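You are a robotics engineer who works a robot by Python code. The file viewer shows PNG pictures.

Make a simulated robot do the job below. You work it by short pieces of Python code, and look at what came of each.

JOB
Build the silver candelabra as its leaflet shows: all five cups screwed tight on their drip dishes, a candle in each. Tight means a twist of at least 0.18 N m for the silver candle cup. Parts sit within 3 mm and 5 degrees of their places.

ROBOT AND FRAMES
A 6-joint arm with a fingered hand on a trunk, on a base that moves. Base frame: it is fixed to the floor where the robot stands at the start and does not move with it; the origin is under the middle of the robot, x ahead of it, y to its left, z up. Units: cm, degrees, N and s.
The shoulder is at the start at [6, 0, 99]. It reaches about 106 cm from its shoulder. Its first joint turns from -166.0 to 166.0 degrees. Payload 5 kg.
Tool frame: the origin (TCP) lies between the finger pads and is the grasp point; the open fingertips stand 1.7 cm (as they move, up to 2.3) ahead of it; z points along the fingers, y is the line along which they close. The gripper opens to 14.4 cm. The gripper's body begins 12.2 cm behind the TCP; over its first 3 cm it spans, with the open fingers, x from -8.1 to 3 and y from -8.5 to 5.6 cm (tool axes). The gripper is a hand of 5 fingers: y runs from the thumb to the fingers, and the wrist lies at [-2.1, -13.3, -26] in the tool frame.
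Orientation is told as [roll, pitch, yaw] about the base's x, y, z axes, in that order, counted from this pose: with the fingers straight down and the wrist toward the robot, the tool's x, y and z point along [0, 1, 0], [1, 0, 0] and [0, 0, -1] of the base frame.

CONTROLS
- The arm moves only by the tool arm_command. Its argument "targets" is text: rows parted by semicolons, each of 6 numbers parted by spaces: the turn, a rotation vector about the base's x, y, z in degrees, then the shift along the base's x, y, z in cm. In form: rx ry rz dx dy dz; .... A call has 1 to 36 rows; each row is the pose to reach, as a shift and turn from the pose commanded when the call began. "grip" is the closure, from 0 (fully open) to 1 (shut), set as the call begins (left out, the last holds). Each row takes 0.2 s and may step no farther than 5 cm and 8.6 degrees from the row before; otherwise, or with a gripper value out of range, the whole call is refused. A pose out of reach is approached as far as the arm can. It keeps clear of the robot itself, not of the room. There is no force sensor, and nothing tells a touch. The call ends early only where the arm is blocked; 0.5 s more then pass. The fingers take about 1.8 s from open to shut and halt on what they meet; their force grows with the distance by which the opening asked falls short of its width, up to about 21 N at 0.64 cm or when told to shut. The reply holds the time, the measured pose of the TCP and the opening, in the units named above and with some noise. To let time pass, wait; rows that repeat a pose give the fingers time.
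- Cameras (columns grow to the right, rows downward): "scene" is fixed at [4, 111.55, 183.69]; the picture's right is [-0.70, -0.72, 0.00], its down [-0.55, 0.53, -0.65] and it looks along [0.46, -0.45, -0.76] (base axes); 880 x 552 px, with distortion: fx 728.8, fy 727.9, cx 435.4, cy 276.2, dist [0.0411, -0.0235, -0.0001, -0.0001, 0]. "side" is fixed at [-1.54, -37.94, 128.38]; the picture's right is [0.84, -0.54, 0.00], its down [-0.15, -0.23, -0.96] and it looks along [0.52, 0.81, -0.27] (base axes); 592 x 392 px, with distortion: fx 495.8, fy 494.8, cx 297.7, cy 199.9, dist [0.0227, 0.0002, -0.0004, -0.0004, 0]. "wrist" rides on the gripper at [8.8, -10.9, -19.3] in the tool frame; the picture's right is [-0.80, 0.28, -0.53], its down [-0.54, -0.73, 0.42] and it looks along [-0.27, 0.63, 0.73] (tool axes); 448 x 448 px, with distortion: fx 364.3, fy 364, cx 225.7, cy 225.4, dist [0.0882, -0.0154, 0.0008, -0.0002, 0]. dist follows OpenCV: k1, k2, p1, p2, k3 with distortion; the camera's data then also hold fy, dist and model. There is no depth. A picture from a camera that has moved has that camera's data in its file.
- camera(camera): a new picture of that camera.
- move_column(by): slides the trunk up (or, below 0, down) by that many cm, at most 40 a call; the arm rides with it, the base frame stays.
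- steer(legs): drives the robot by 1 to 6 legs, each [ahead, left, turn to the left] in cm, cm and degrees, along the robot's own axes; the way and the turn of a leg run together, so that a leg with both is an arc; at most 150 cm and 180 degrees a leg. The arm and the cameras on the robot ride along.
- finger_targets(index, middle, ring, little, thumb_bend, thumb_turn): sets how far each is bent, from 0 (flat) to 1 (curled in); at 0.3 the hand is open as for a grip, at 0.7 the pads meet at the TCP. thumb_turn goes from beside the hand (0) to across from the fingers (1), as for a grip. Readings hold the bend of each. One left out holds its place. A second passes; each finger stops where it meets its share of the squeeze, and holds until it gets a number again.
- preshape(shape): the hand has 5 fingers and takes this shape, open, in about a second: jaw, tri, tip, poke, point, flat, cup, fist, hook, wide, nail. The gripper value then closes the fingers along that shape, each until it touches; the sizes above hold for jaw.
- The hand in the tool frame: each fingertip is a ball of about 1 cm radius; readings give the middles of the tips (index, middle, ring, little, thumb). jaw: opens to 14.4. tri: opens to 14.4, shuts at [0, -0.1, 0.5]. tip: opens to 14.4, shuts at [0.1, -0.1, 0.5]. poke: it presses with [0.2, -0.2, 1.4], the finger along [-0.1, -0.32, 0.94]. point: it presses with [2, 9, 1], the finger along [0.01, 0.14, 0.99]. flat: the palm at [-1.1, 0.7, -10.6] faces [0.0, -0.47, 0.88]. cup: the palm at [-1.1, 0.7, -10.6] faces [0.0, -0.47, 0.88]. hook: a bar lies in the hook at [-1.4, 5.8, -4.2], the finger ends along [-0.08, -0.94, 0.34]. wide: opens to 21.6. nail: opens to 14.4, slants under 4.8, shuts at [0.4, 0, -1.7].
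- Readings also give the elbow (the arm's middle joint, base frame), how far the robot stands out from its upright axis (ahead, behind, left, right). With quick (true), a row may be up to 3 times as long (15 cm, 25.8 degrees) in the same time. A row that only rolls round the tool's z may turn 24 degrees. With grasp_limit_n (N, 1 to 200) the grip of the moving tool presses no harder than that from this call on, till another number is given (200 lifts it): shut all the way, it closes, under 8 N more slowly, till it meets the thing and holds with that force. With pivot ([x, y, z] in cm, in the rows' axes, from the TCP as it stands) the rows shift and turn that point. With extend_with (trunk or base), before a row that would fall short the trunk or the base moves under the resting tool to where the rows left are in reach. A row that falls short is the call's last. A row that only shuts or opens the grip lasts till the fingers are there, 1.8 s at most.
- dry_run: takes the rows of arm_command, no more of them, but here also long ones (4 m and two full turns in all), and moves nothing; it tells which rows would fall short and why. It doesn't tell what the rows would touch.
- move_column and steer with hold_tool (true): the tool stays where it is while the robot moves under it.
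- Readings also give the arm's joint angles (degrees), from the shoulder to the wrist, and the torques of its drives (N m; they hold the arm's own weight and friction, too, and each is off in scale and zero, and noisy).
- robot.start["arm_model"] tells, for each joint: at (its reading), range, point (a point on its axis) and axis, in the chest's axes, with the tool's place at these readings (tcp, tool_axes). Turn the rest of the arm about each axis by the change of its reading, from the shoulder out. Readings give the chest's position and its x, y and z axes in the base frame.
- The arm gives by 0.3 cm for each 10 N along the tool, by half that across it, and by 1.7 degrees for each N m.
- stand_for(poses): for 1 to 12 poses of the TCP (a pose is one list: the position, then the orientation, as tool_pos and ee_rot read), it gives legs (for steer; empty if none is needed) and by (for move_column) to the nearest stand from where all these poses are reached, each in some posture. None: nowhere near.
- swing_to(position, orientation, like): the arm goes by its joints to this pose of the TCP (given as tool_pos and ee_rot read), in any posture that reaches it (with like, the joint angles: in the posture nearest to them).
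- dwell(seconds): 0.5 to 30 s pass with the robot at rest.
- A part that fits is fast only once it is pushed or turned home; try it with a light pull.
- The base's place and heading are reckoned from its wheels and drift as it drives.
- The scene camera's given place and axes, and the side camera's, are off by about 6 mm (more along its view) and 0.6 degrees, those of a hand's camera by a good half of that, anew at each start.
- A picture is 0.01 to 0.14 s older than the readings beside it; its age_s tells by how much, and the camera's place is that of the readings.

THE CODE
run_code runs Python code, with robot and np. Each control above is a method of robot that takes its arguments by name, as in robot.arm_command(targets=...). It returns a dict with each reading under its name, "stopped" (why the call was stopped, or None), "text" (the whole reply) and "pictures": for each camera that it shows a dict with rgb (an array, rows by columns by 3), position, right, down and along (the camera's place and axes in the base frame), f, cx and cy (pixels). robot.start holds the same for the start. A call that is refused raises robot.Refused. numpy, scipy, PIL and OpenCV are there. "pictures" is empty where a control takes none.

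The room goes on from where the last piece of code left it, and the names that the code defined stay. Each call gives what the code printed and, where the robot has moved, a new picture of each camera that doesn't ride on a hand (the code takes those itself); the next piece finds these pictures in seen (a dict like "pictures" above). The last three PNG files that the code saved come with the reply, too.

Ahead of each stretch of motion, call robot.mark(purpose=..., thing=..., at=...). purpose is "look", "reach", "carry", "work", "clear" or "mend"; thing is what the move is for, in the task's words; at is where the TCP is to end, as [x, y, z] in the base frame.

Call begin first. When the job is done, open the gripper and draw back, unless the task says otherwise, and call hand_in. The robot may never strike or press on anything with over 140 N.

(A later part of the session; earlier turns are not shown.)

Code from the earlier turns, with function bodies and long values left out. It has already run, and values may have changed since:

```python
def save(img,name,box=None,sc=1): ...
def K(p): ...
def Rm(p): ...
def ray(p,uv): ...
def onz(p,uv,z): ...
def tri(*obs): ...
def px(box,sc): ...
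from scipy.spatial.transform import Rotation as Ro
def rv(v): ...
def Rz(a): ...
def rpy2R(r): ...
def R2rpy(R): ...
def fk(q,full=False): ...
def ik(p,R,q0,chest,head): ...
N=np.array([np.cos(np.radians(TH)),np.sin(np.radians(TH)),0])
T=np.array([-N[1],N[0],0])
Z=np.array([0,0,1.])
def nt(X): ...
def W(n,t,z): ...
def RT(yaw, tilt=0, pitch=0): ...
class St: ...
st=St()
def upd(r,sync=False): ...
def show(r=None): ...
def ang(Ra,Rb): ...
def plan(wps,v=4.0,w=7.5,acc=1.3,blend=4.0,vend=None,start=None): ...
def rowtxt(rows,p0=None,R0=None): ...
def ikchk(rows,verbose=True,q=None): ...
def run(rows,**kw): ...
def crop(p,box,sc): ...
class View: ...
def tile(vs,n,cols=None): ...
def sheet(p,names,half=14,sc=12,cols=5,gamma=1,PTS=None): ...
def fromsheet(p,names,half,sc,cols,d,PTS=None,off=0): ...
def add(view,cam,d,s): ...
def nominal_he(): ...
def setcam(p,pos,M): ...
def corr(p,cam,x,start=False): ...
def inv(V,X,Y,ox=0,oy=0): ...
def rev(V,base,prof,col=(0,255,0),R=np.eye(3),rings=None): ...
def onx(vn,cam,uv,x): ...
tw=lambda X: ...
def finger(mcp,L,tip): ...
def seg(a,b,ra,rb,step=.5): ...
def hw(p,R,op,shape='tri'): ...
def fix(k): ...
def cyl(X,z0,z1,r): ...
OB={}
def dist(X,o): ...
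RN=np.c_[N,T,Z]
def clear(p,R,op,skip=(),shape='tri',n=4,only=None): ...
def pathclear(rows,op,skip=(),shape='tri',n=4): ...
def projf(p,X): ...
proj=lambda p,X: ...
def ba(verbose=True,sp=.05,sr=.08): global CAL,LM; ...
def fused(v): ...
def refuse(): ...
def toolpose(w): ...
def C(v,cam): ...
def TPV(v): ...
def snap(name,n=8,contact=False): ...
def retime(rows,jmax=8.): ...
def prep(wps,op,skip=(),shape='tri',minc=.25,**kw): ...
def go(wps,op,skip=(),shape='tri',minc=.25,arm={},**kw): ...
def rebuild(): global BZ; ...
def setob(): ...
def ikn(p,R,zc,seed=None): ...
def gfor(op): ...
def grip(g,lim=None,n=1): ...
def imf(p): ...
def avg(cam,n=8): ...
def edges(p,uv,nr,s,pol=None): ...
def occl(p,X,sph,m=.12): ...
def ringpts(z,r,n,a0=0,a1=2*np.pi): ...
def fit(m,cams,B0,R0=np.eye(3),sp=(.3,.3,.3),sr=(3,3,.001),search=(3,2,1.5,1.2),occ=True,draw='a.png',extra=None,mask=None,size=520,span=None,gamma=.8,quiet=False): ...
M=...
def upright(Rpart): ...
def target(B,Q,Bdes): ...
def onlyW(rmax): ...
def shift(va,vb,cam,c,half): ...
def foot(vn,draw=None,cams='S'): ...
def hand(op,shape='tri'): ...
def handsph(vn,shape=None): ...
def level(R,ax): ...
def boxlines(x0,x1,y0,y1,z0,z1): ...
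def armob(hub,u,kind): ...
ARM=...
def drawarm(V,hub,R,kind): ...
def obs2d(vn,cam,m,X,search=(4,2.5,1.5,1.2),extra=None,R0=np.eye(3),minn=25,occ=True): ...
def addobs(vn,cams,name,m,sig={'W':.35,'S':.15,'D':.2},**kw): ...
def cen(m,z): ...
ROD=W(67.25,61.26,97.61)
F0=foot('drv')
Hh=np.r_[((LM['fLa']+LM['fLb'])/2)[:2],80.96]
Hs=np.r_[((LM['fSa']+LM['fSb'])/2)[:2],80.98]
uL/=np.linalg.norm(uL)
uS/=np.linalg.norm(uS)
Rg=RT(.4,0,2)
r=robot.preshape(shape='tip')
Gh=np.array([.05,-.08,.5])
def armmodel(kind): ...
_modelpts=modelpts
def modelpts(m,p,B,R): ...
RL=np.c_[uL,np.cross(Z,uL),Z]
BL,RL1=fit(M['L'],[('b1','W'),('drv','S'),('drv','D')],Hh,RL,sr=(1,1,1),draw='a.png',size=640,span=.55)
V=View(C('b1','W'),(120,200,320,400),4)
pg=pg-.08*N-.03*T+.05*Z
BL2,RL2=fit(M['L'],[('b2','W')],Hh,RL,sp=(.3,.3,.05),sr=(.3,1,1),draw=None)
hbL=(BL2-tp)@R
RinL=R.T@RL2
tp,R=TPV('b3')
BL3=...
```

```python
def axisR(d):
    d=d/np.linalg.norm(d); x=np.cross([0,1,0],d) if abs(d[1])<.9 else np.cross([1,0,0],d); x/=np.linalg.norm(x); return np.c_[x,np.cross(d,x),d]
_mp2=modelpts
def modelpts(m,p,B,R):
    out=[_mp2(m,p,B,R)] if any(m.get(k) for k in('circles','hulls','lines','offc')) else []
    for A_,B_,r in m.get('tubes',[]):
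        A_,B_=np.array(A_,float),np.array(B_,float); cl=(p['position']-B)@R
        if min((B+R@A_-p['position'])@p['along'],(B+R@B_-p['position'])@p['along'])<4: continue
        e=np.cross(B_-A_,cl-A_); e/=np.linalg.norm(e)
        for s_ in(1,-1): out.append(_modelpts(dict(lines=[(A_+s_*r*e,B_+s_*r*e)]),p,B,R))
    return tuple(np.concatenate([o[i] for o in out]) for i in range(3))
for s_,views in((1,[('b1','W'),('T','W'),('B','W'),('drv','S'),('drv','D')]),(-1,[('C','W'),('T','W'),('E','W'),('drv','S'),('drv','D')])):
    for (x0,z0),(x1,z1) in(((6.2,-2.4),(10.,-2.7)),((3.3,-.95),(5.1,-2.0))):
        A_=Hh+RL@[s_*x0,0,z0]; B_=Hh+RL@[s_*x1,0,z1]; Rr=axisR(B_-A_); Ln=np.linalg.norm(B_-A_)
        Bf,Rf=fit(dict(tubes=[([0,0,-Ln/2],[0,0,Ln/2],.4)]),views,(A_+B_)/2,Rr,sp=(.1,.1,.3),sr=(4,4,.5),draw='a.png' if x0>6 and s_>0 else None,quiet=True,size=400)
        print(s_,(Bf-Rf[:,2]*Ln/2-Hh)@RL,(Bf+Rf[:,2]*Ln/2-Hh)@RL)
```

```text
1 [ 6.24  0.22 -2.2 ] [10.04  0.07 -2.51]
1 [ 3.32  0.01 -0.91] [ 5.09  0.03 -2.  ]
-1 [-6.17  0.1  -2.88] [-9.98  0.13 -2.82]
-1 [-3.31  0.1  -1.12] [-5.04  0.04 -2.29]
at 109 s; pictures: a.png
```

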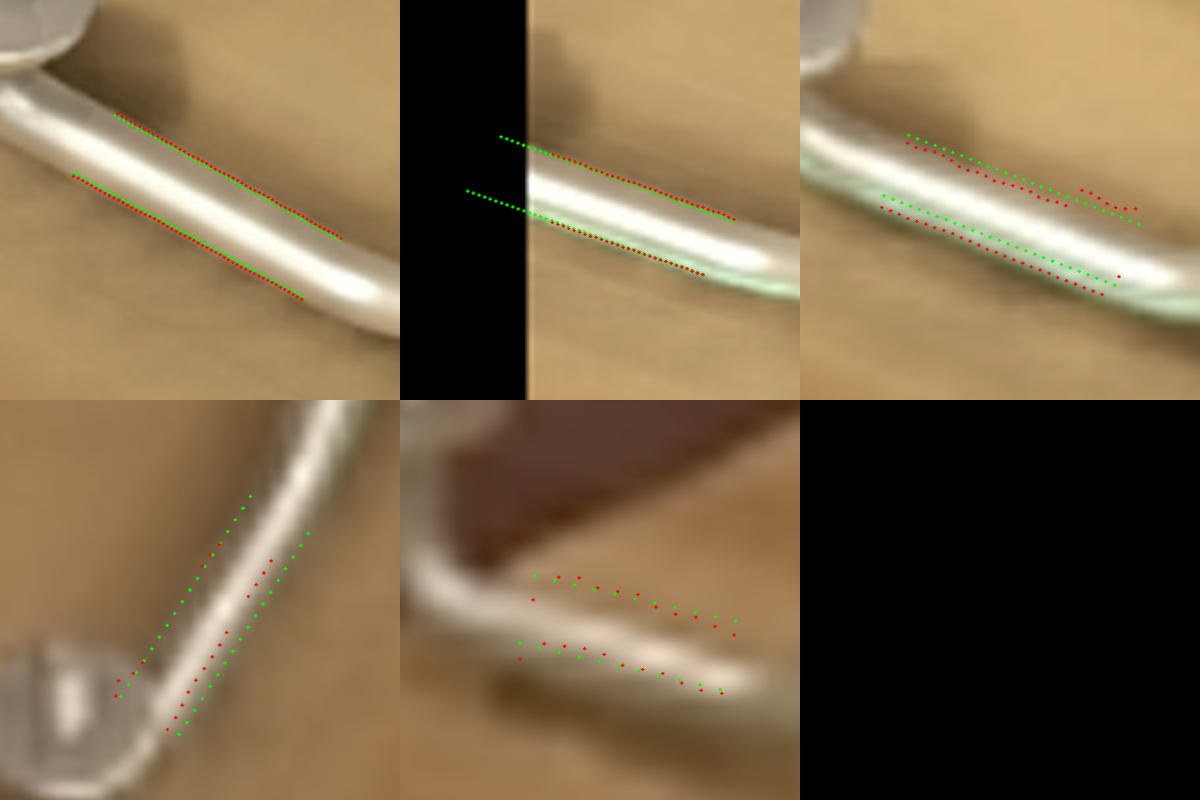

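```python
M['L']['tubes']=[([s*6.2,0,-2.6],[s*10,0,-2.63],.42) for s in(1,-1)]+[([s*3.3,0,-.95],[s*5.1,0,-2.08],.42) for s in(1,-1)]
nofar=lambda cam,L,uv: (L[:,0]>-2.5) if cam[1]=='W' else np.ones(len(L),bool)
for vn in('b1','b2','b3'):
    tp,R=TPV(vn); B0=Hh if vn!='b3' else Hh+3.5*Z
    B_,R_=fit(M['L'],[(vn,'W')],B0,RL,sp=(.3,.3,.05),sr=(3,3,3),draw='a.png',size=900,span=.55,mask=nofar); print(vn,(B_-tp)@R, Ro.from_matrix(R_@RL.T).as_rotvec(degrees=True)@RN)
fit(M['L'],[('drv','S'),('drv','D')],Hh,RL,sr=(3,3,3),draw=None)
B_,R_=fit(M['L'],[('b3','S'),('b3','D')],Hh+3.5*Z,RL,sr=(3,3,3),draw=None)
```

```text
fit ntz [79.16 30.04 80.84] axis(n,t deg) [ 2.18 -1.18] yaw 0.06 sd [0.04 0.02 0.07 0.83 0.42 0.49] bias [-0.04] npts [330]
b1 [-0.06 -0.09  2.46] [1.18 2.18 0.06]
fit ntz [79.07 30.01 80.81] axis(n,t deg) [ 2.76 -1.47] yaw 0.28 sd [0.03 0.01 0.05 0.7  0.37 0.47] bias [-0.11] npts [345]
b2 [-0.01 -0.04  0.1 ] [1.48 2.76 0.28]
fit ntz [79.13 29.95 84.23] axis(n,t deg) [ 3.1  -2.61] yaw 0.52 sd [0.04 0.02 0.06 0.86 0.44 0.56] bias [-0.24] npts [321]
b3 [-0.03  0.01  0.23] [2.63 3.09 0.52]
fit ntz [79.04 30.01 80.86] axis(n,t deg) [-5.57 -0.24] yaw 0.04 sd [0.03 0.03 0.04 0.33 0.67 0.16] bias [-0.07 -0.2 ] npts [153, 112]
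fit ntz [78.94 29.9  84.44] axis(n,t deg) [-1.31  0.1 ] yaw -0.91 sd [0.04 0.04 0.03 0.44 1.02 0.29] bias [-0.08 -0.17] npts [98, 116]
at 109 s; pictures: a.png
```

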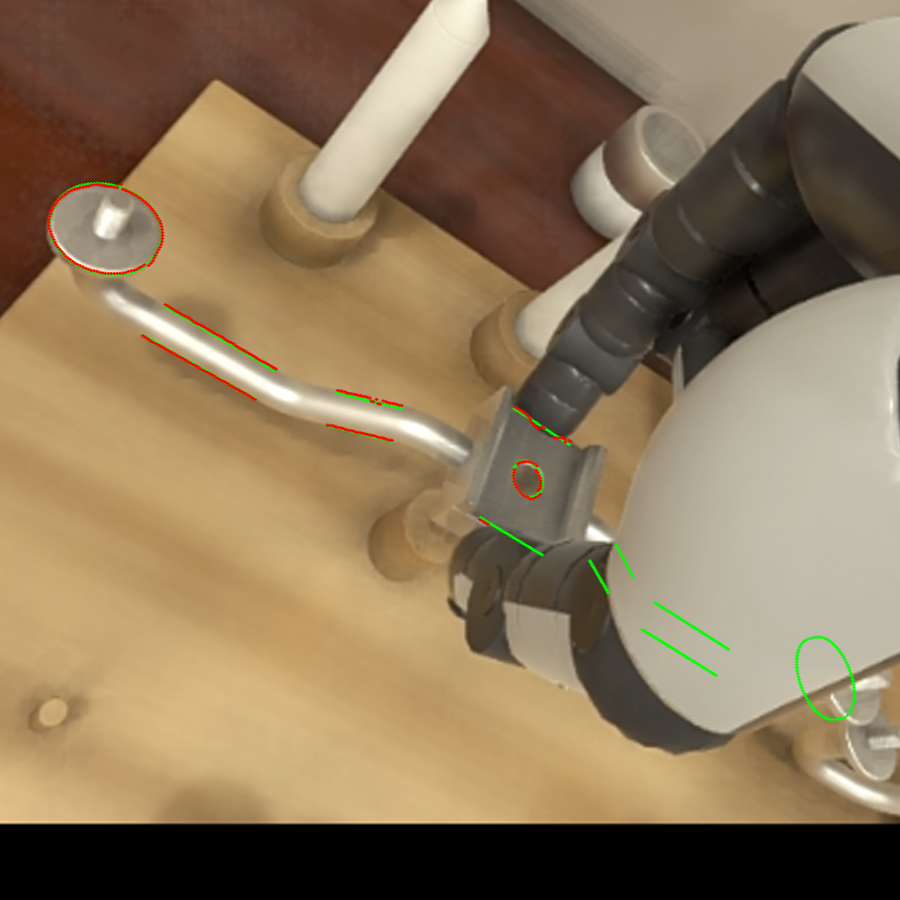

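```python
hbL=np.array([0,-.12,.02]); Rp=RT(0.4,0,3); ph=ROD+2.4*Z-Rp@hbL+.05*T
wps=[(st.pc+6*Z-2*N,Rg,2.5),(W(69,50,103.2),Rp),(ph+2.7*Z,Rp,2.5),(ph,Rp,1.)]
go(wps,2.8,shape='tip',v=3.6,acc=.7,blend=3)
v=snap('b4'); tp,R=TPV('b4')
Bv,Rv=fit(M['L'],[('b4','W'),('b4','S'),('b4','D')],tp+R@hbL,RL,sr=(2,2,2),draw='a.png',size=640,span=.55,search=(4,3,2,1.2),mask=nofar); print((Bv-tp)@R)
fit(M['L'],[('b4','S'),('b4','D')],Bv,Rv,sr=(2,2,2),draw=None)
fit(M['L'],[('b4','W')],Bv,Rv,sp=(.3,.3,.03),sr=(2,2,2),draw=None,mask=nofar)
tile([drawarm(View(C('b4',c),center=ROD+1.5*Z,half=h,sc=320/h,gamma=.8),Bv,Rv,'L').line([ROD-3*Z,ROD+2.4*Z],(255,0,0)) for c,h in(('W',55),('S',26),('D',16))],'b.png')
```

```text
rows 20 qmin [-49.7   -4.61   0.    83.23 -41.31  42.4  -29.4 ] qmax [-8.9  11.1   0.   94.52  0.8  73.83 15.48] maxstep 4.2 err 0.01
  clear [(1.8, 'rod', 'thumbtip', 19), (1.92, 'k2', 'index', 0), (5.66, 'cupA', 'thumbtip', 0), (5.8, 'k3', 'little', 0)]
  OK
t 113.2 stopped None ntz [ 67.44  61.19 100.03] err [ 0.07 -0.12 -0.01] rot err [0.1  0.   0.31] open 2.8 bend [0.62, 1.0, 1.0, 1.0, 0.62, 1.0]
  tips [[0.02, 2.42, 0.62], [-1.21, -0.28, -8.26], [-3.6, -0.62, -9.36], [-5.22, -0.81, -10.06], [-0.07, -2.49, 0.38]]
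  q [-49.1, -1.5, 0.0, 87.7, -40.0, 69.3, 14.9] tau [0.9, -20.49, -0.06, -21.51, -1.14, -1.9, 0.34]
fit ntz [67.35 61.21 99.95] axis(n,t deg) [ 1.93 -1.02] yaw -0.27 sd [0.02 0.01 0.03 0.2  0.24 0.13] bias [-0.51 -0.    0.08] npts [342, 149, 92]
[ 0.   -0.08  0.07]
fit ntz [67.37 61.19 99.92] axis(n,t deg) [ 1.79 -0.25] yaw 0.21 sd [0.03 0.03 0.03 0.28 0.5  0.16] bias [-0.03  0.02] npts [149, 95]
fit ntz [67.43 61.16 99.8 ] axis(n,t deg) [ 1.97 -2.89] yaw 1.06 sd [0.03 0.01 0.04 0.76 0.39 0.49] bias [-0.56] npts [341]
at 113 s; pictures: scene, side, a.png, b.png
```

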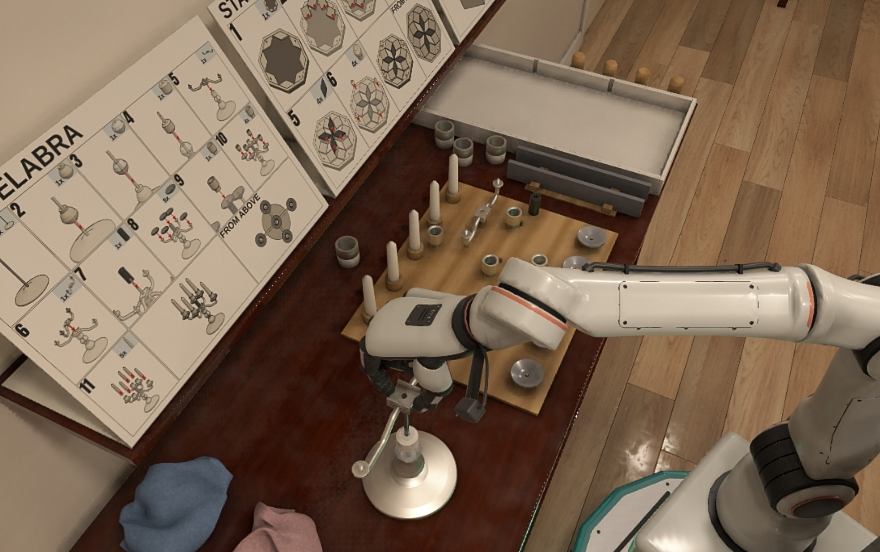

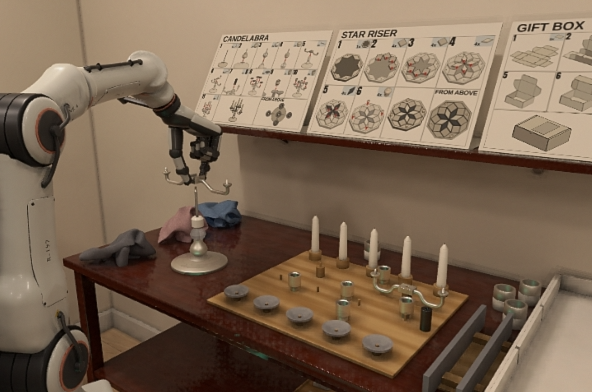

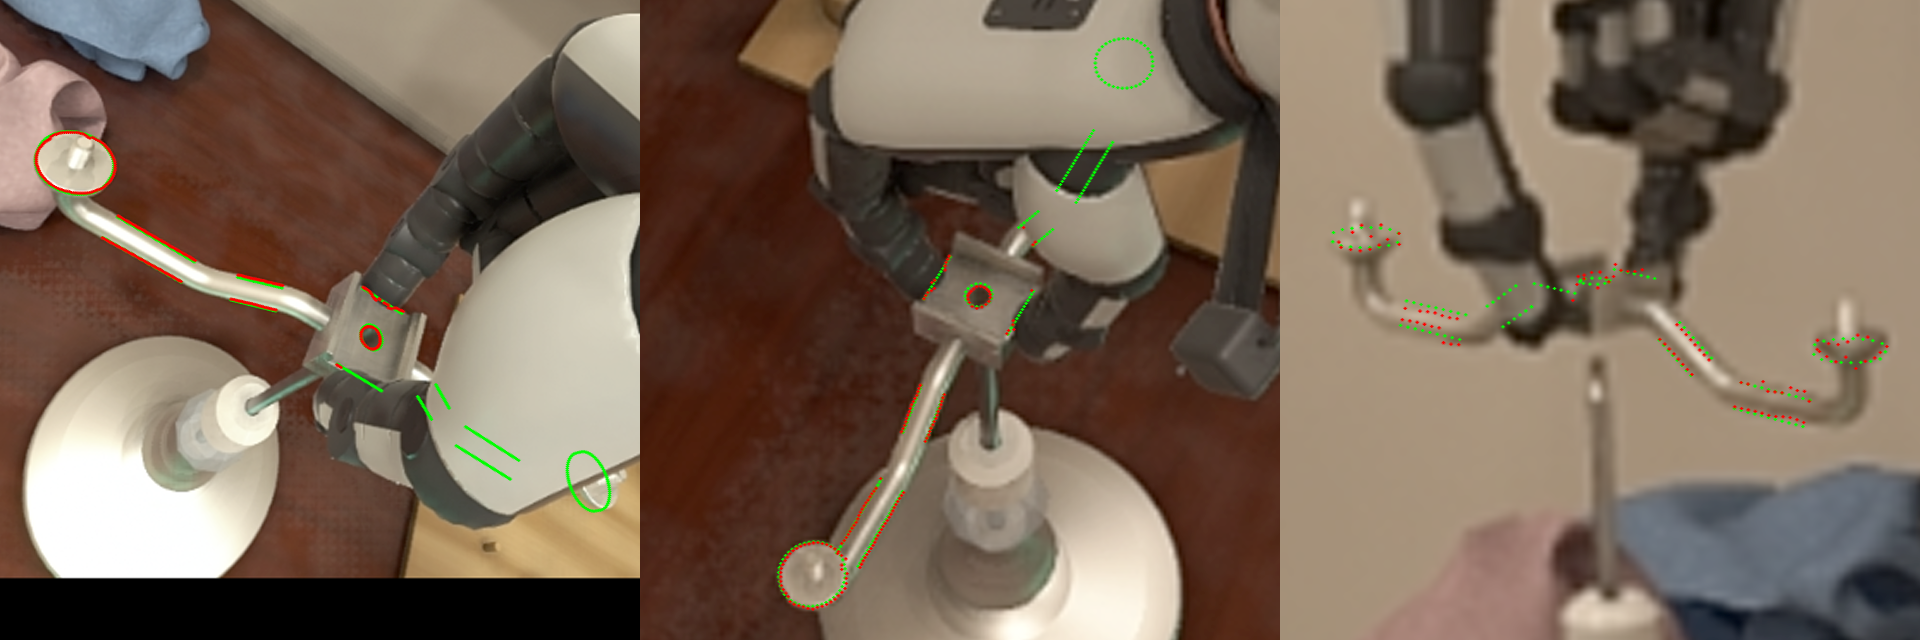

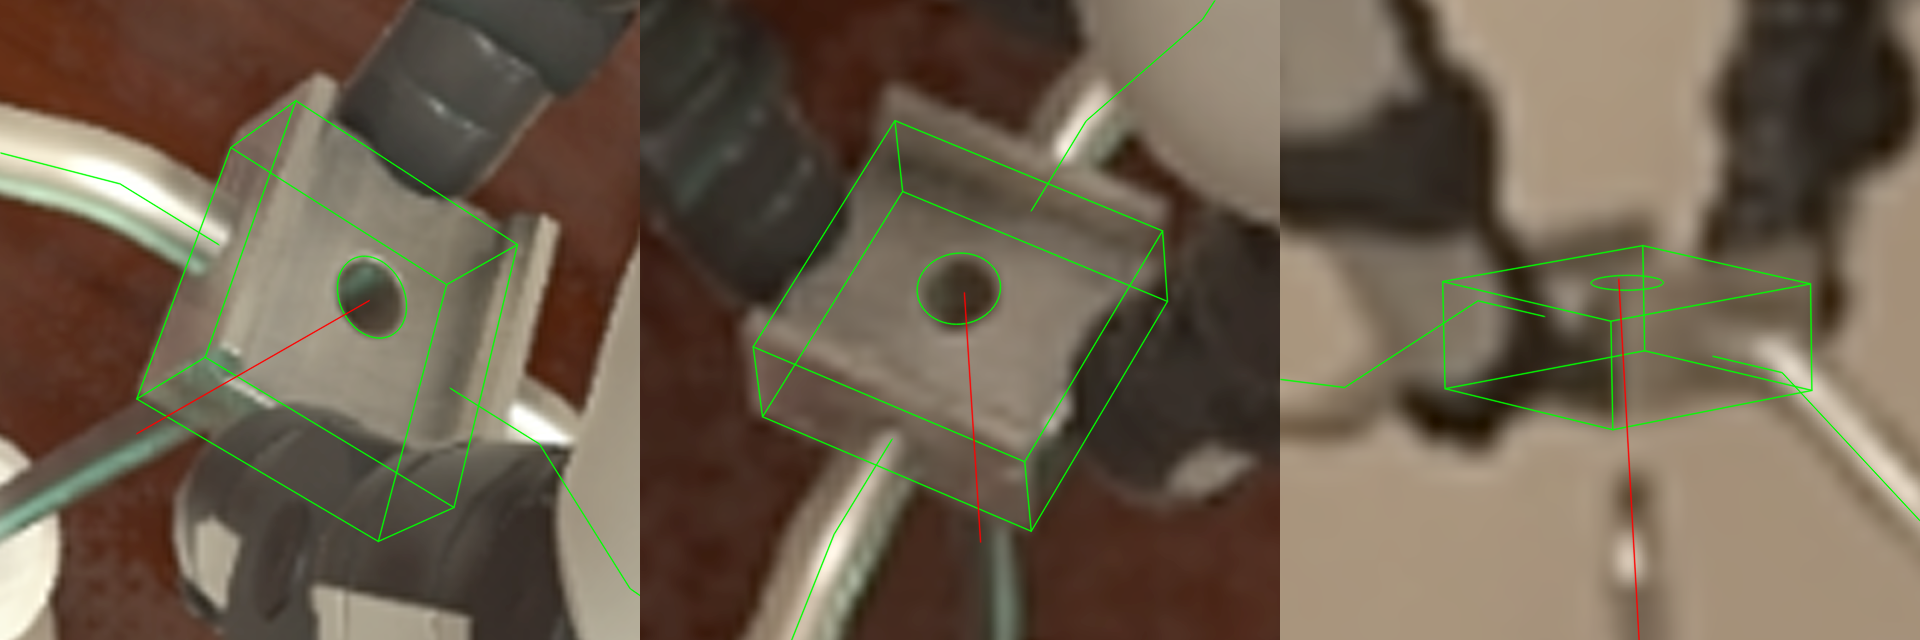

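```python
Bv=W(67.32,61.21,98.53); Q=rv(-1.2*T)@rv(-.4*N)
p1,R1=target(Bv,Q,ROD+.45*Z); p2,_=target(Bv,Q,ROD-1.5*Z)
go([(p1,R1,1.0),(p2,R1,.35)],2.8,shape='tip',blend=.1,v=.5,w=1.5,acc=.5,minc=0)
v=snap('b5',contact=True)
B2,R2=fit(M['L'],[('b5','W'),('b5','S'),('b5','D')],ROD-.1*Z,RL,sr=(2,2,2),draw='a.png',size=640,span=.55,mask=nofar)
if abs(B2[2]-(ROD[2]-.1))<.25:
    p3=st.pc+(90.78-B2[2])*Z
    go([(p3+1.0*Z,st.Rc,1.5),(p3,st.Rc,.4)],2.8,shape='tip',blend=.1,acc=.6,minc=-.1)
    v=snap('b6',contact=True)
    B3,R3=fit(M['L'],[('b6','W'),('b6','S'),('b6','D')],np.r_[ROD[:2],90.78],RL,sr=(2,2,2),draw='b.png',size=640,span=.55,mask=nofar)
```

```text
rows 7 qmin [-50.19  -2.24   0.    87.7  -41.89  64.85  14.9 ] qmax [-49.1   -1.5    0.    92.37 -40.    69.3   19.82] maxstep 2.3 err 0.0
  clear [(1.12, 'rod', 'thumbtip', 5), (6.69, 'stack', 'thumbtip', 6), (14.56, 'shelf', 'index', 0), (19.65, 'table', 'thumbtip', 6)]
  OK
t 115.0 stopped None ntz [67.12 61.25 97.4 ] err [-0.15 -0.12 -0.22] rot err [0.01 0.3  0.08] open 2.8 bend [0.62, 1.0, 1.0, 1.0, 0.62, 1.0]
  tips [[0.02, 2.42, 0.62], [-1.21, -0.28, -8.26], [-3.6, -0.62, -9.36], [-5.22, -0.81, -10.06], [-0.07, -2.49, 0.38]]
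  q [-49.8, -2.6, 0.0, 92.6, -41.0, 64.7, 19.2] tau [0.34, -19.79, 0.05, -22.15, -1.28, -1.86, 0.31]
fit ntz [67.18 61.32 97.43] axis(n,t deg) [ 1.   -0.33] yaw -0.13 sd [0.02 0.01 0.02 0.18 0.24 0.13] bias [-0.37 -0.07  0.12] npts [342, 146, 98]
rows 8 qmin [-50.19  -2.6    0.    92.6  -41.81  54.81  19.2 ] qmax [-49.8   -2.32   0.   101.77 -41.    64.7   28.04] maxstep 2.2 err 0.01
  clear [(0.16, 'rod', 'middle', 3), (0.38, 'stack', 'thumbtip', 7), (13.0, 'table', 'thumbtip', 7), (15.04, 'shelf', 'middle', 0)]
  OK
t 116.9 stopped None ntz [67.16 61.36 90.95] err [-0.11 -0.01 -0.02] rot err [0.21 0.2  0.09] open 2.79 bend [0.62, 1.0, 1.0, 1.0, 0.62, 1.0]
  tips [[0.02, 2.42, 0.62], [-1.23, -0.22, -8.34], [-3.6, -0.62, -9.36], [-5.22, -0.81, -10.06], [-0.07, -2.49, 0.38]]
  q [-49.8, -2.8, 0.0, 102.0, -40.8, 54.5, 27.4] tau [-1.74, -18.84, -0.08, -20.51, -0.27, -1.72, 0.38]
fit ntz [67.15 61.31 91.03] axis(n,t deg) [ 1.03 -0.05] yaw 0.5 sd [0.02 0.01 0.03 0.19 0.24 0.14] bias [-0.11 -0.05 -0.03] npts [332, 131, 100]
at 117 s; pictures: scene, side, a.png, b.png
```

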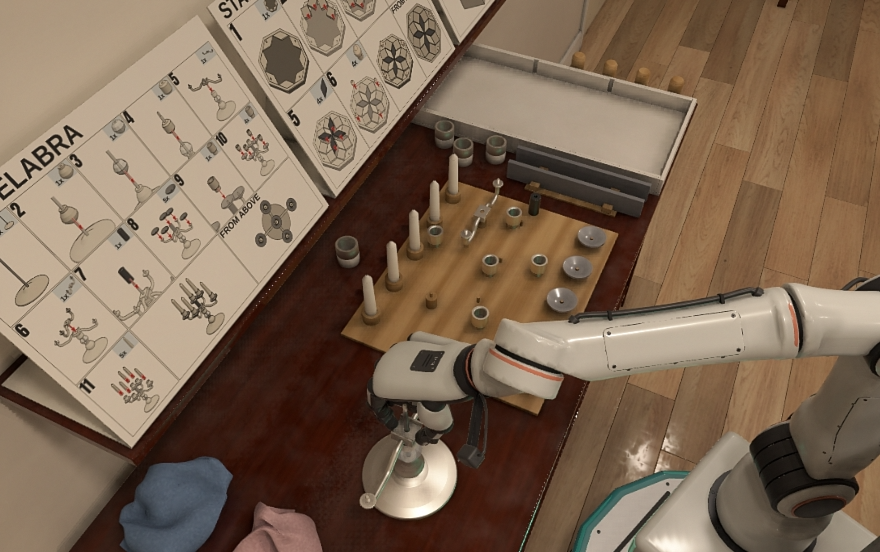

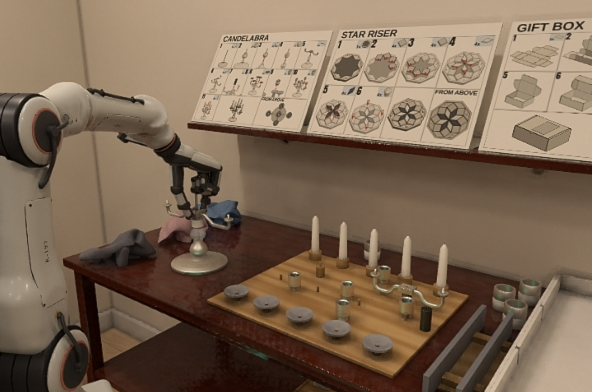

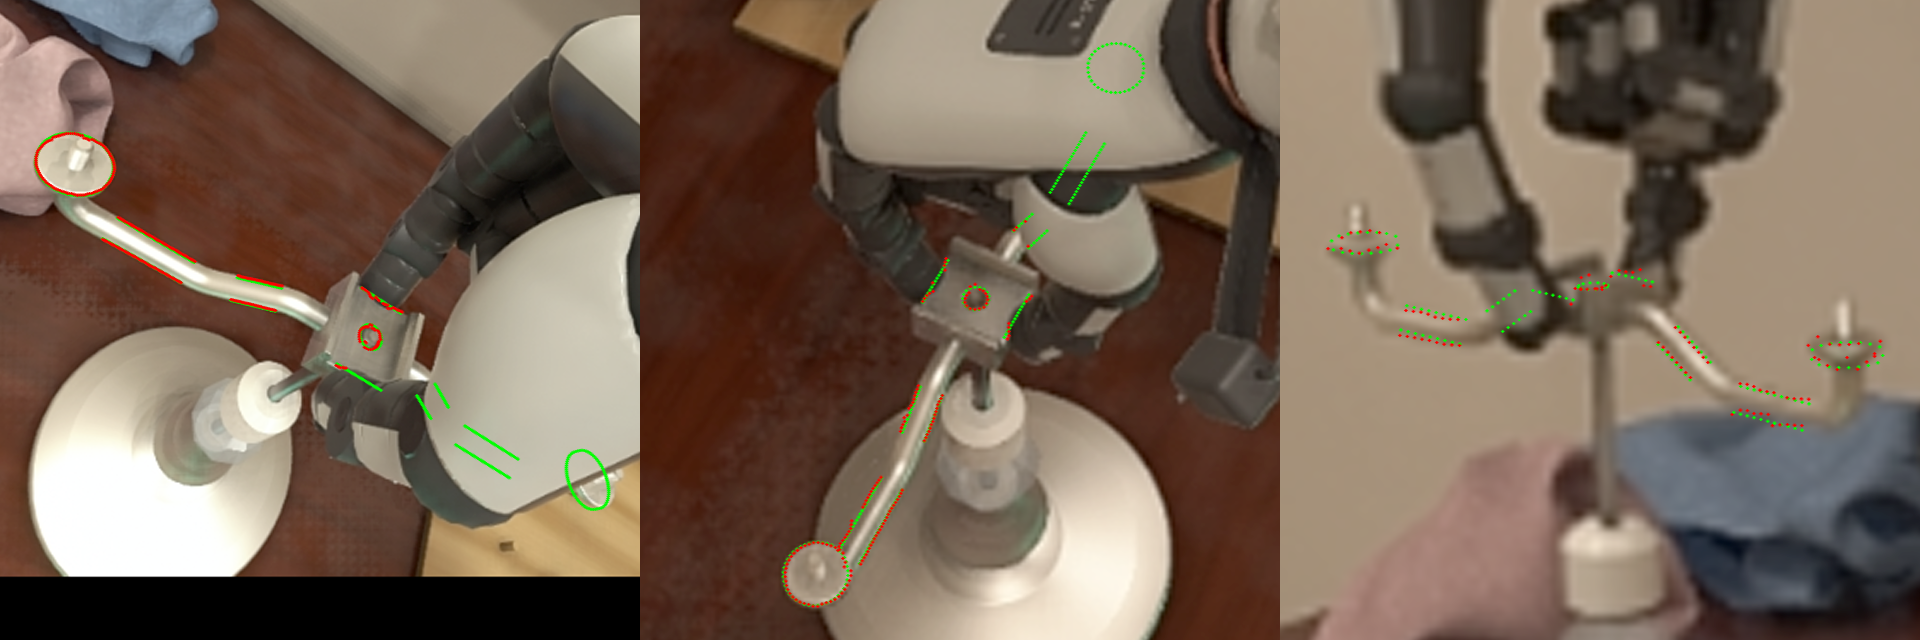

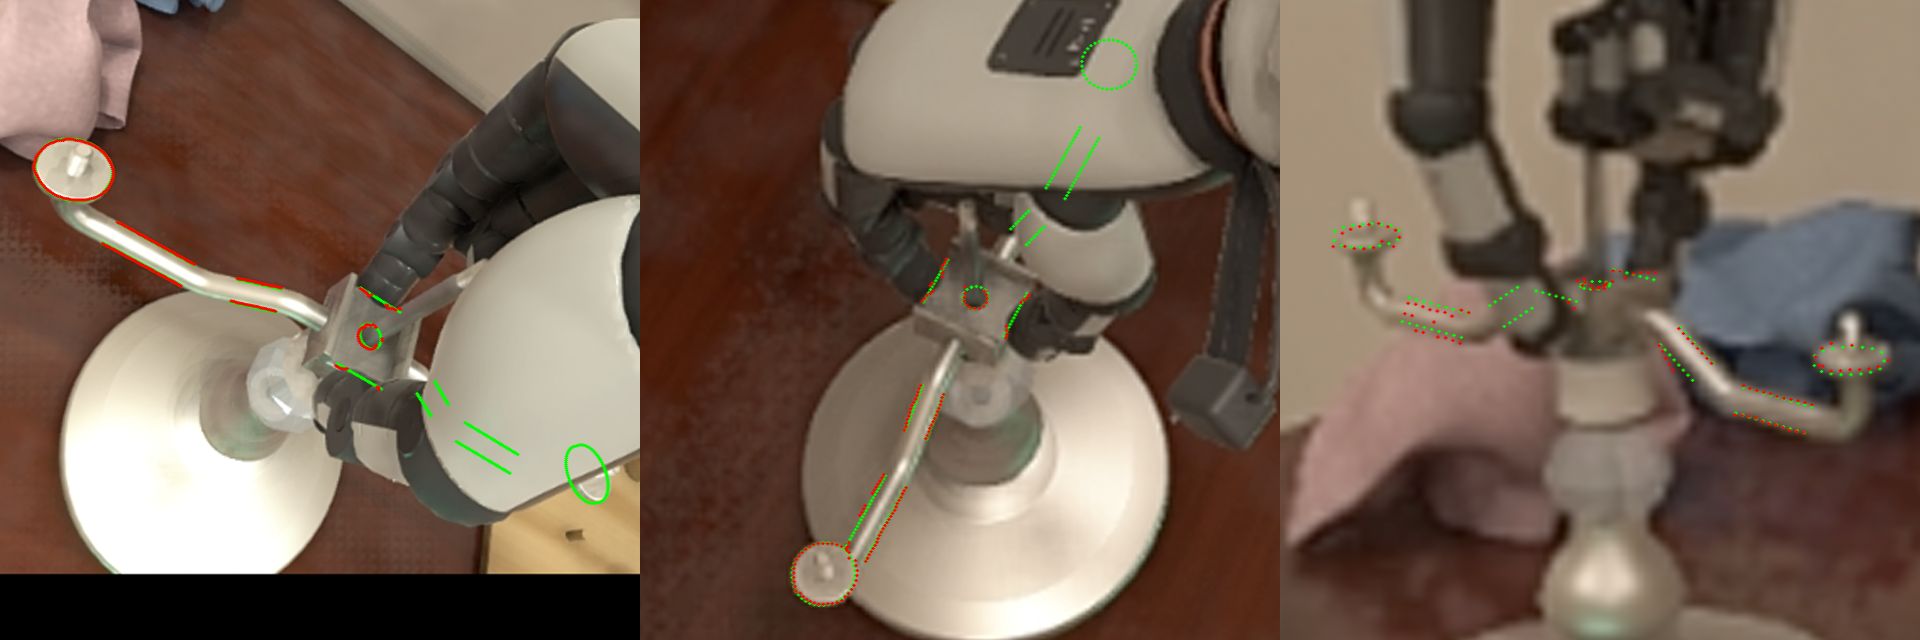

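```python
print(nt(foot('b6')-F0))
for yaw in(90,-90):
    for z in(103,92.5): print(yaw,z,ikn(np.r_[ROD[:2],z],RT(yaw,0,2),83.3))
HL=np.r_[ROD[:2],90.9]; OB['L']=armob(HL,uL,'L')
Rg=RT(.7,0,3); pg=np.r_[Hs[:2],80.42]-Rg@Gh+.03*T
print(clear(pg,Rg,3.6,['S'],'tip'))
wps=[(st.pc+1.5*Z-2*T,st.Rc,1.2),(W(68,52,96),st.Rc),(W(77.5,10,88),Rg),(pg+2.5*Z,Rg,1.5)]
rows,ok=prep(wps,4.3,shape='tip',minc=.2,v=4.2,acc=1.0,blend=4)
if ok:
    robot.mark(purpose='clear',thing='long silver arm',at=list(wps[1][0]))
    grip(gfor(4.4))
    robot.mark(purpose='reach',thing='short silver arm',at=list(pg))
    run(rows)
    v=snap('c1')
    B3,R3=fit(M['L'],[('c1','S'),('c1','D')],np.r_[ROD[:2],90.85],RL,sr=(2,2,2),draw='a.png',size=800,span=.55); print(nt(foot('c1')-F0))
    RS=np.c_[uS,np.cross(Z,uS),Z]
    V=View(C('c1','W'),(20,120,330,400),4); drawarm(V,Hs,RS,'S'); V.save('b.png')
```

```text
fit ntz [67.   61.24 77.  ] axis(n,t deg) [ 0. -0.] yaw 0.0 sd [0.02 0.03 0.   0.   0.   0.  ] bias [-0.34] npts [69]
[-0.08 -0.23 -0.  ]
90 103 [ -30.04   21.77    0.     54.12   -0.48  116.22 -112.03]
90 92.5 [ -30.02   17.62    0.     74.8     8.68   98.1  -113.48]
-90 103 [nan nan nan nan nan nan nan]
-90 92.5 [ -57.02   33.55    0.     51.65 -102.86  157.98   48.87]
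[(0.83, 'cupD', 'thumbtip'), (2.44, 'board', 'thumbtip'), (2.73, 'k4', 'index'), (2.85, 'k5', 'middle')]
rows 22 qmin [-49.8   -7.83   0.    75.98 -41.27  49.84 -62.52] qmax [ 13.19  25.87   0.   102.    14.54  56.98  27.4 ] maxstep 7.5 err 0.0
  clear [(0.57, 'L', 'thumbtip', 0), (0.72, 'rod', 'middle', 0), (1.2, 'stack', 'thumbtip', 0), (1.79, 'S', 'thumbtip', 21)]
  OK
t 118.4 stopped None ntz [67.2  61.4  90.91] err [-0.07  0.03 -0.06] rot err [0.31 0.1  0.1 ] open 4.59 bend [0.57, 0.91, 0.96, 0.97, 0.58, 1.0]
  tips [[-0.04, 3.13, 0.47], [-1.26, -0.62, -6.17], [-3.59, -0.9, -8.22], [-5.26, -1.13, -8.95], [0.03, -3.25, 0.43]]
  q [-49.7, -2.8, 0.0, 102.1, -40.7, 54.2, 27.5] tau [-1.03, -17.8, -0.01, -20.68, -0.81, -1.62, 0.34]
t 123.2 stopped None ntz [79.45  6.79 83.44] err [ 0.1  -0.07  0.02] rot err [0.1  0.1  0.21] open 4.52 bend [0.58, 0.93, 0.95, 0.96, 0.58, 1.0]
  tips [[-0.04, 3.1, 0.48], [-1.29, -0.59, -6.66], [-3.63, -1.0, -7.93], [-5.07, -1.13, -8.72], [0.03, -3.25, 0.43]]
  q [13.6, 26.4, 0.0, 75.3, 14.7, 55.6, -63.1] tau [0.67, -30.68, 0.0, -19.9, 1.48, -0.59, 0.26]
fit ntz [67.21 61.22 90.63] axis(n,t deg) [-0.59  0.17] yaw 0.82 sd [0.02 0.02 0.03 0.23 0.46 0.08] bias [-0.02 -0.06] npts [229, 116]
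fit ntz [67.28 61.43 77.  ] axis(n,t deg) [-0.  0.] yaw -0.0 sd [0.02 0.02 0.   0.   0.   0.  ] bias [-0.47] npts [92]
[ 0.2  -0.04 -0.  ]
at 123 s; pictures: scene, side, a.png, b.png
```

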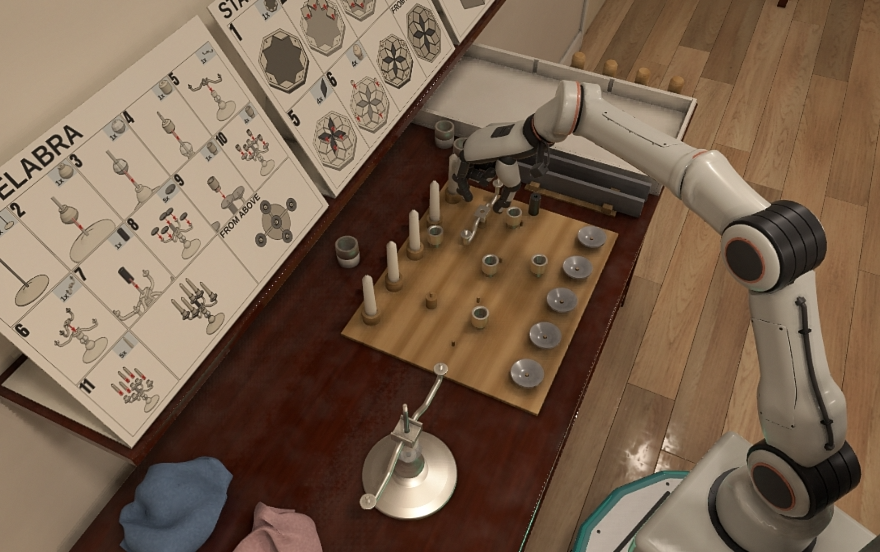

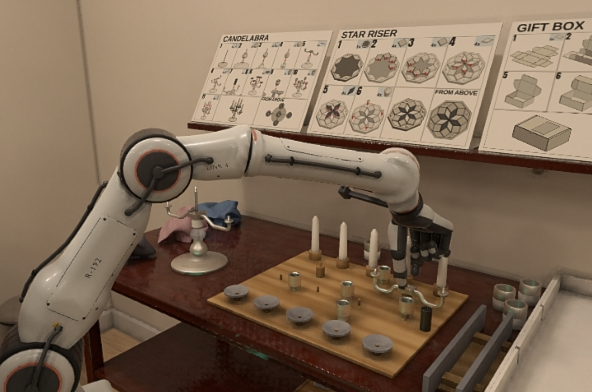

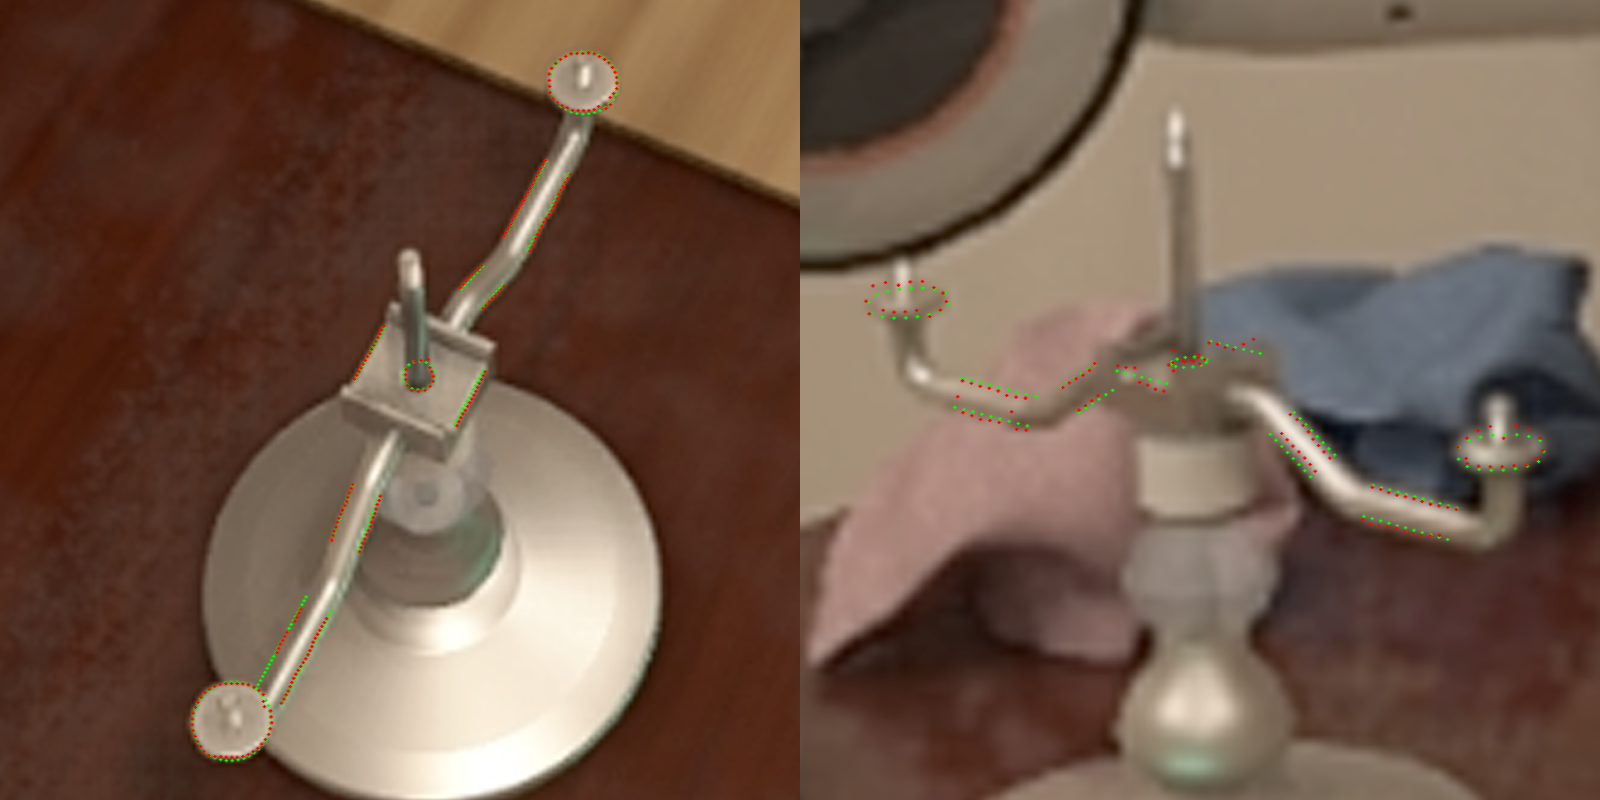

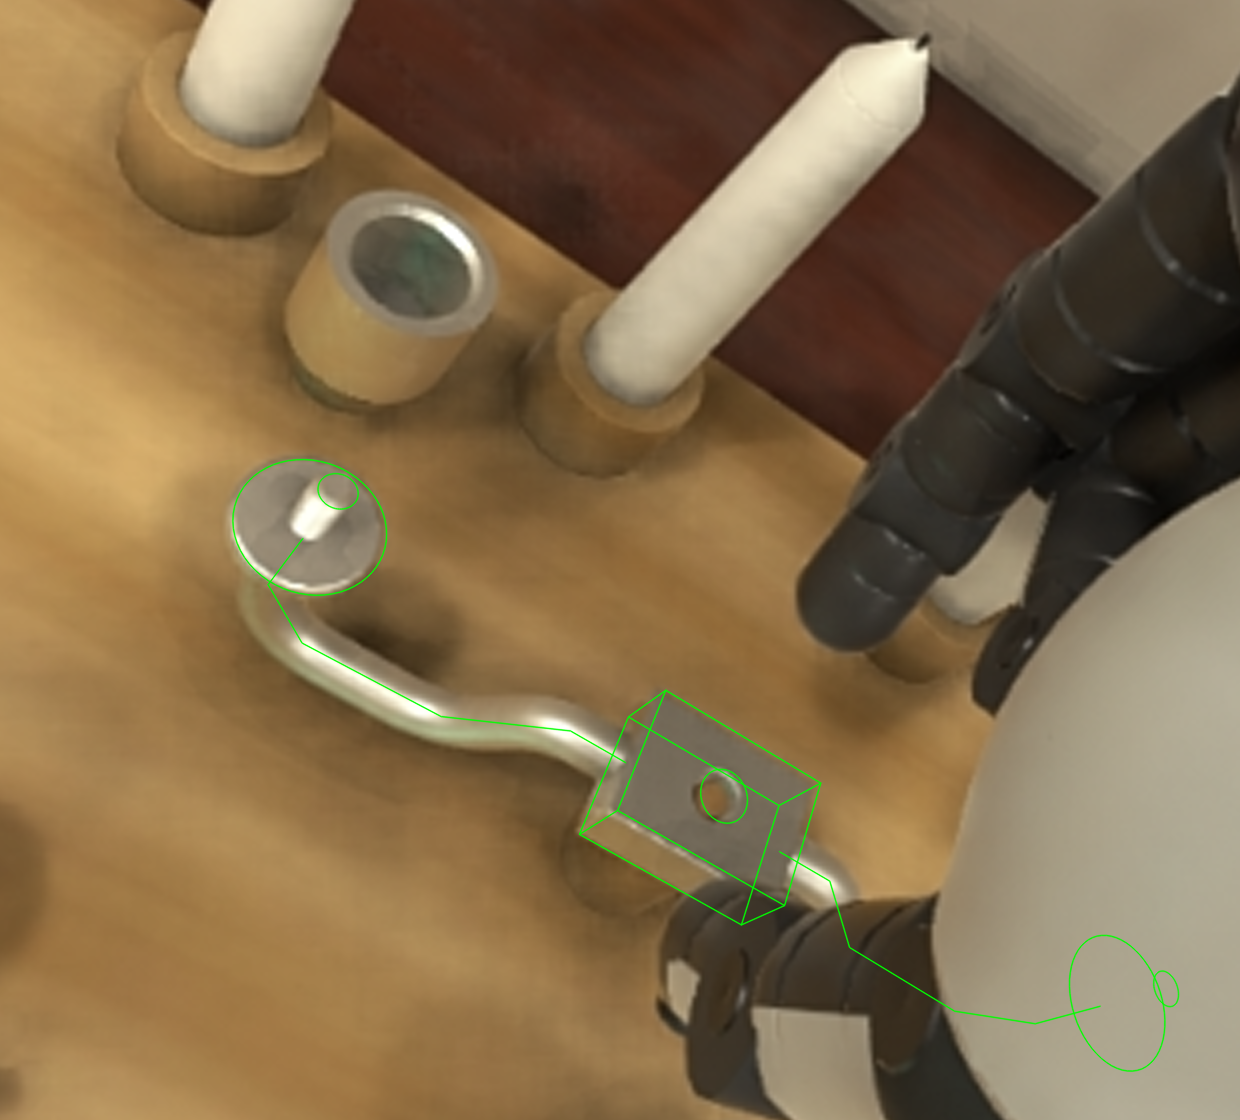

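```python
M['foot']=dict(circles=[(0,7.45,'all',-1)]); FZ=77.0
F0=foot('drv'); print(nt(foot('c1','c.png')-F0))
HL=W(67.23,61.24,90.63); uL2=Rz(.82)@uL; RL_=np.c_[uL2,np.cross(Z,uL2),Z]; OB['L']=armob(HL,uL2,'L')
M['S']=dict(circles=[(0,.45,'all')],lines=[([-1.6,s*1.19,0],[1.6,s*1.19,0]) for s in(1,-1)]+[([s*1.6,-1.19,0],[s*1.6,1.19,0]) for s in(1,-1)],offc=[([s*8,0,.85],1.07) for s in(1,-1)],
   tubes=[([s*4.7,0,-2.55],[s*6.9,0,-2.7],.42) for s in(1,-1)])
Bs,Rs_=fit(M['S'],[('c1','W')],Hs,RS,sp=(.3,.3,.03),sr=(2,2,2),draw=None,mask=nofar); tp,R=TPV('c1'); print(nt(tp-st.pc))
Rg=RT(.7,6,3); pg=np.r_[(Bs-(tp-st.pc))[:2],80.55]-Rg@np.array([0,-.08,.5]); print(nt(pg))
go([(pg,Rg)],3.8,shape='tip',skip=['S'],v=1.,w=2,acc=.5,arm=dict(grip=gfor(3.7)))
grip(1.0,21)
v=snap('c2'); tp,R=TPV('c2')
B2,R2=fit(M['S'],[('c2','W')],Bs,RS,sp=(.3,.3,.03),sr=(2,2,2),draw=None,mask=nofar); hbS=(B2-tp)@R; print(hbS)
del OB['S']
robot.mark(purpose='carry',thing='short silver arm',at=list(ROD+[0,0,2]))
go([(pg+2*Z,Rg,.6),(pg+3.5*Z,Rg,1.)],2.2,shape='tip',v=1.,acc=.4)
v=snap('c3'); tp,R=TPV('c3')
B3,R3=fit(M['S'],[('c3','W')],tp+R@hbS,R2,sp=(.3,.3,.03),sr=(2,2,2),draw='a.png',size=900,span=.55,search=(4,3,2,1.2),mask=nofar); print((B3-tp)@R)
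```

```text
fit ntz [67.22 61.26 77.  ] axis(n,t deg) [ 0. -0.] yaw 0.0 sd [0.02 0.02 0.   0.   0.   0.  ] bias [-0.38] npts [149]
fit ntz [67.22 61.25 77.  ] axis(n,t deg) [ 0. -0.] yaw 0.0 sd [0.02 0.02 0.   0.   0.   0.  ] bias [-0.39] npts [131]
[ 0.   -0.02 -0.  ]
fit ntz [79.33  6.91 80.81] axis(n,t deg) [1.63 3.08] yaw -2.47 sd [0.04 0.01 0.06 0.89 0.36 0.52] bias [-0.08] npts [266]
[ 0.09 -0.1   0.03]
[79.3   6.96 81.05]
rows 5 qmin [ 13.53  25.97   0.    75.3   14.7   55.04 -66.21] qmax [ 15.28  28.75   0.    76.4   19.93  57.75 -63.06] maxstep 1.4 err 0.0
  clear [(0.83, 'cupD', 'thumbtip', 4), (2.56, 'board', 'thumbtip', 4), (2.61, 'k5', 'middle', 4), (2.76, 'k4', 'index', 0)]
  OK
t 124.6 stopped None ntz [79.26  6.89 80.97] err [-0.03 -0.06 -0.08] rot err [-0.11  0.08  0.21] open 3.77 bend [0.6, 0.93, 0.95, 0.96, 0.6, 1.0]
  tips [[-0.01, 2.69, 0.51], [-1.29, -0.59, -6.66], [-3.63, -1.0, -7.93], [-5.2, -1.13, -8.81], [0.03, -2.91, 0.43]]
  q [15.5, 29.3, 0.0, 74.6, 19.5, 58.6, -66.5] tau [0.53, -31.45, 0.02, -19.84, 1.77, -0.22, 0.24]
t 125.9 stopped None ntz [79.27  6.89 80.96] err [-0.02 -0.07 -0.09] rot err [-0.11  0.08  0.21] open 2.3 bend [0.65, 0.94, 0.96, 0.97, 0.64, 1.0]
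  tips [[0.12, 1.88, 0.42], [-1.18, -0.55, -7.1], [-3.61, -0.96, -8.12], [-5.21, -1.12, -9.02], [-0.04, -1.97, 0.32]]
  q [15.5, 29.3, 0.0, 74.6, 19.5, 58.5, -66.5] tau [0.76, -31.19, 0.01, -19.98, 1.85, -0.14, 0.27]
fit ntz [79.3   6.94 80.81] axis(n,t deg) [1.68 3.63] yaw -2.63 sd [0.02 0.01 0.03 0.67 0.3  0.44] bias [0.] npts [257]
[ 0.06 -0.03  0.22]
rows 6 qmin [ 15.27  27.99   0.    71.89  16.5   58.3  -66.5 ] qmax [ 15.5   29.3    0.    75.22  19.5   62.24 -64.32] maxstep 1.0 err 0.01
  clear [(1.44, 'cupD', 'thumbtip', 0), (2.64, 'k5', 'middle', 0), (3.05, 'board', 'thumbtip', 0), (3.37, 'k4', 'index', 0)]
  OK
t 127.6 stopped None ntz [79.4   7.01 84.56] err [0.1  0.05 0.01] rot err [-0.11  0.08  0.21] open 2.17 bend [0.65, 1.0, 1.0, 1.0, 0.64, 1.0]
  tips [[0.12, 1.88, 0.42], [-1.17, -0.32, -8.32], [-3.63, -0.71, -9.31], [-5.22, -0.7, -9.97], [-0.04, -1.97, 0.32]]
  q [15.3, 28.6, 0.0, 70.8, 16.0, 63.0, -64.5] tau [0.36, -31.12, -0.08, -20.9, 1.79, -0.16, 0.34]
fit ntz [79.33  7.   84.37] axis(n,t deg) [1.4  3.81] yaw 0.5 sd [0.02 0.01 0.02 0.7  0.33 0.43] bias [0.07] npts [253]
[ 0.03 -0.05  0.22]
at 128 s; pictures: scene, side, c.png, a.png
```

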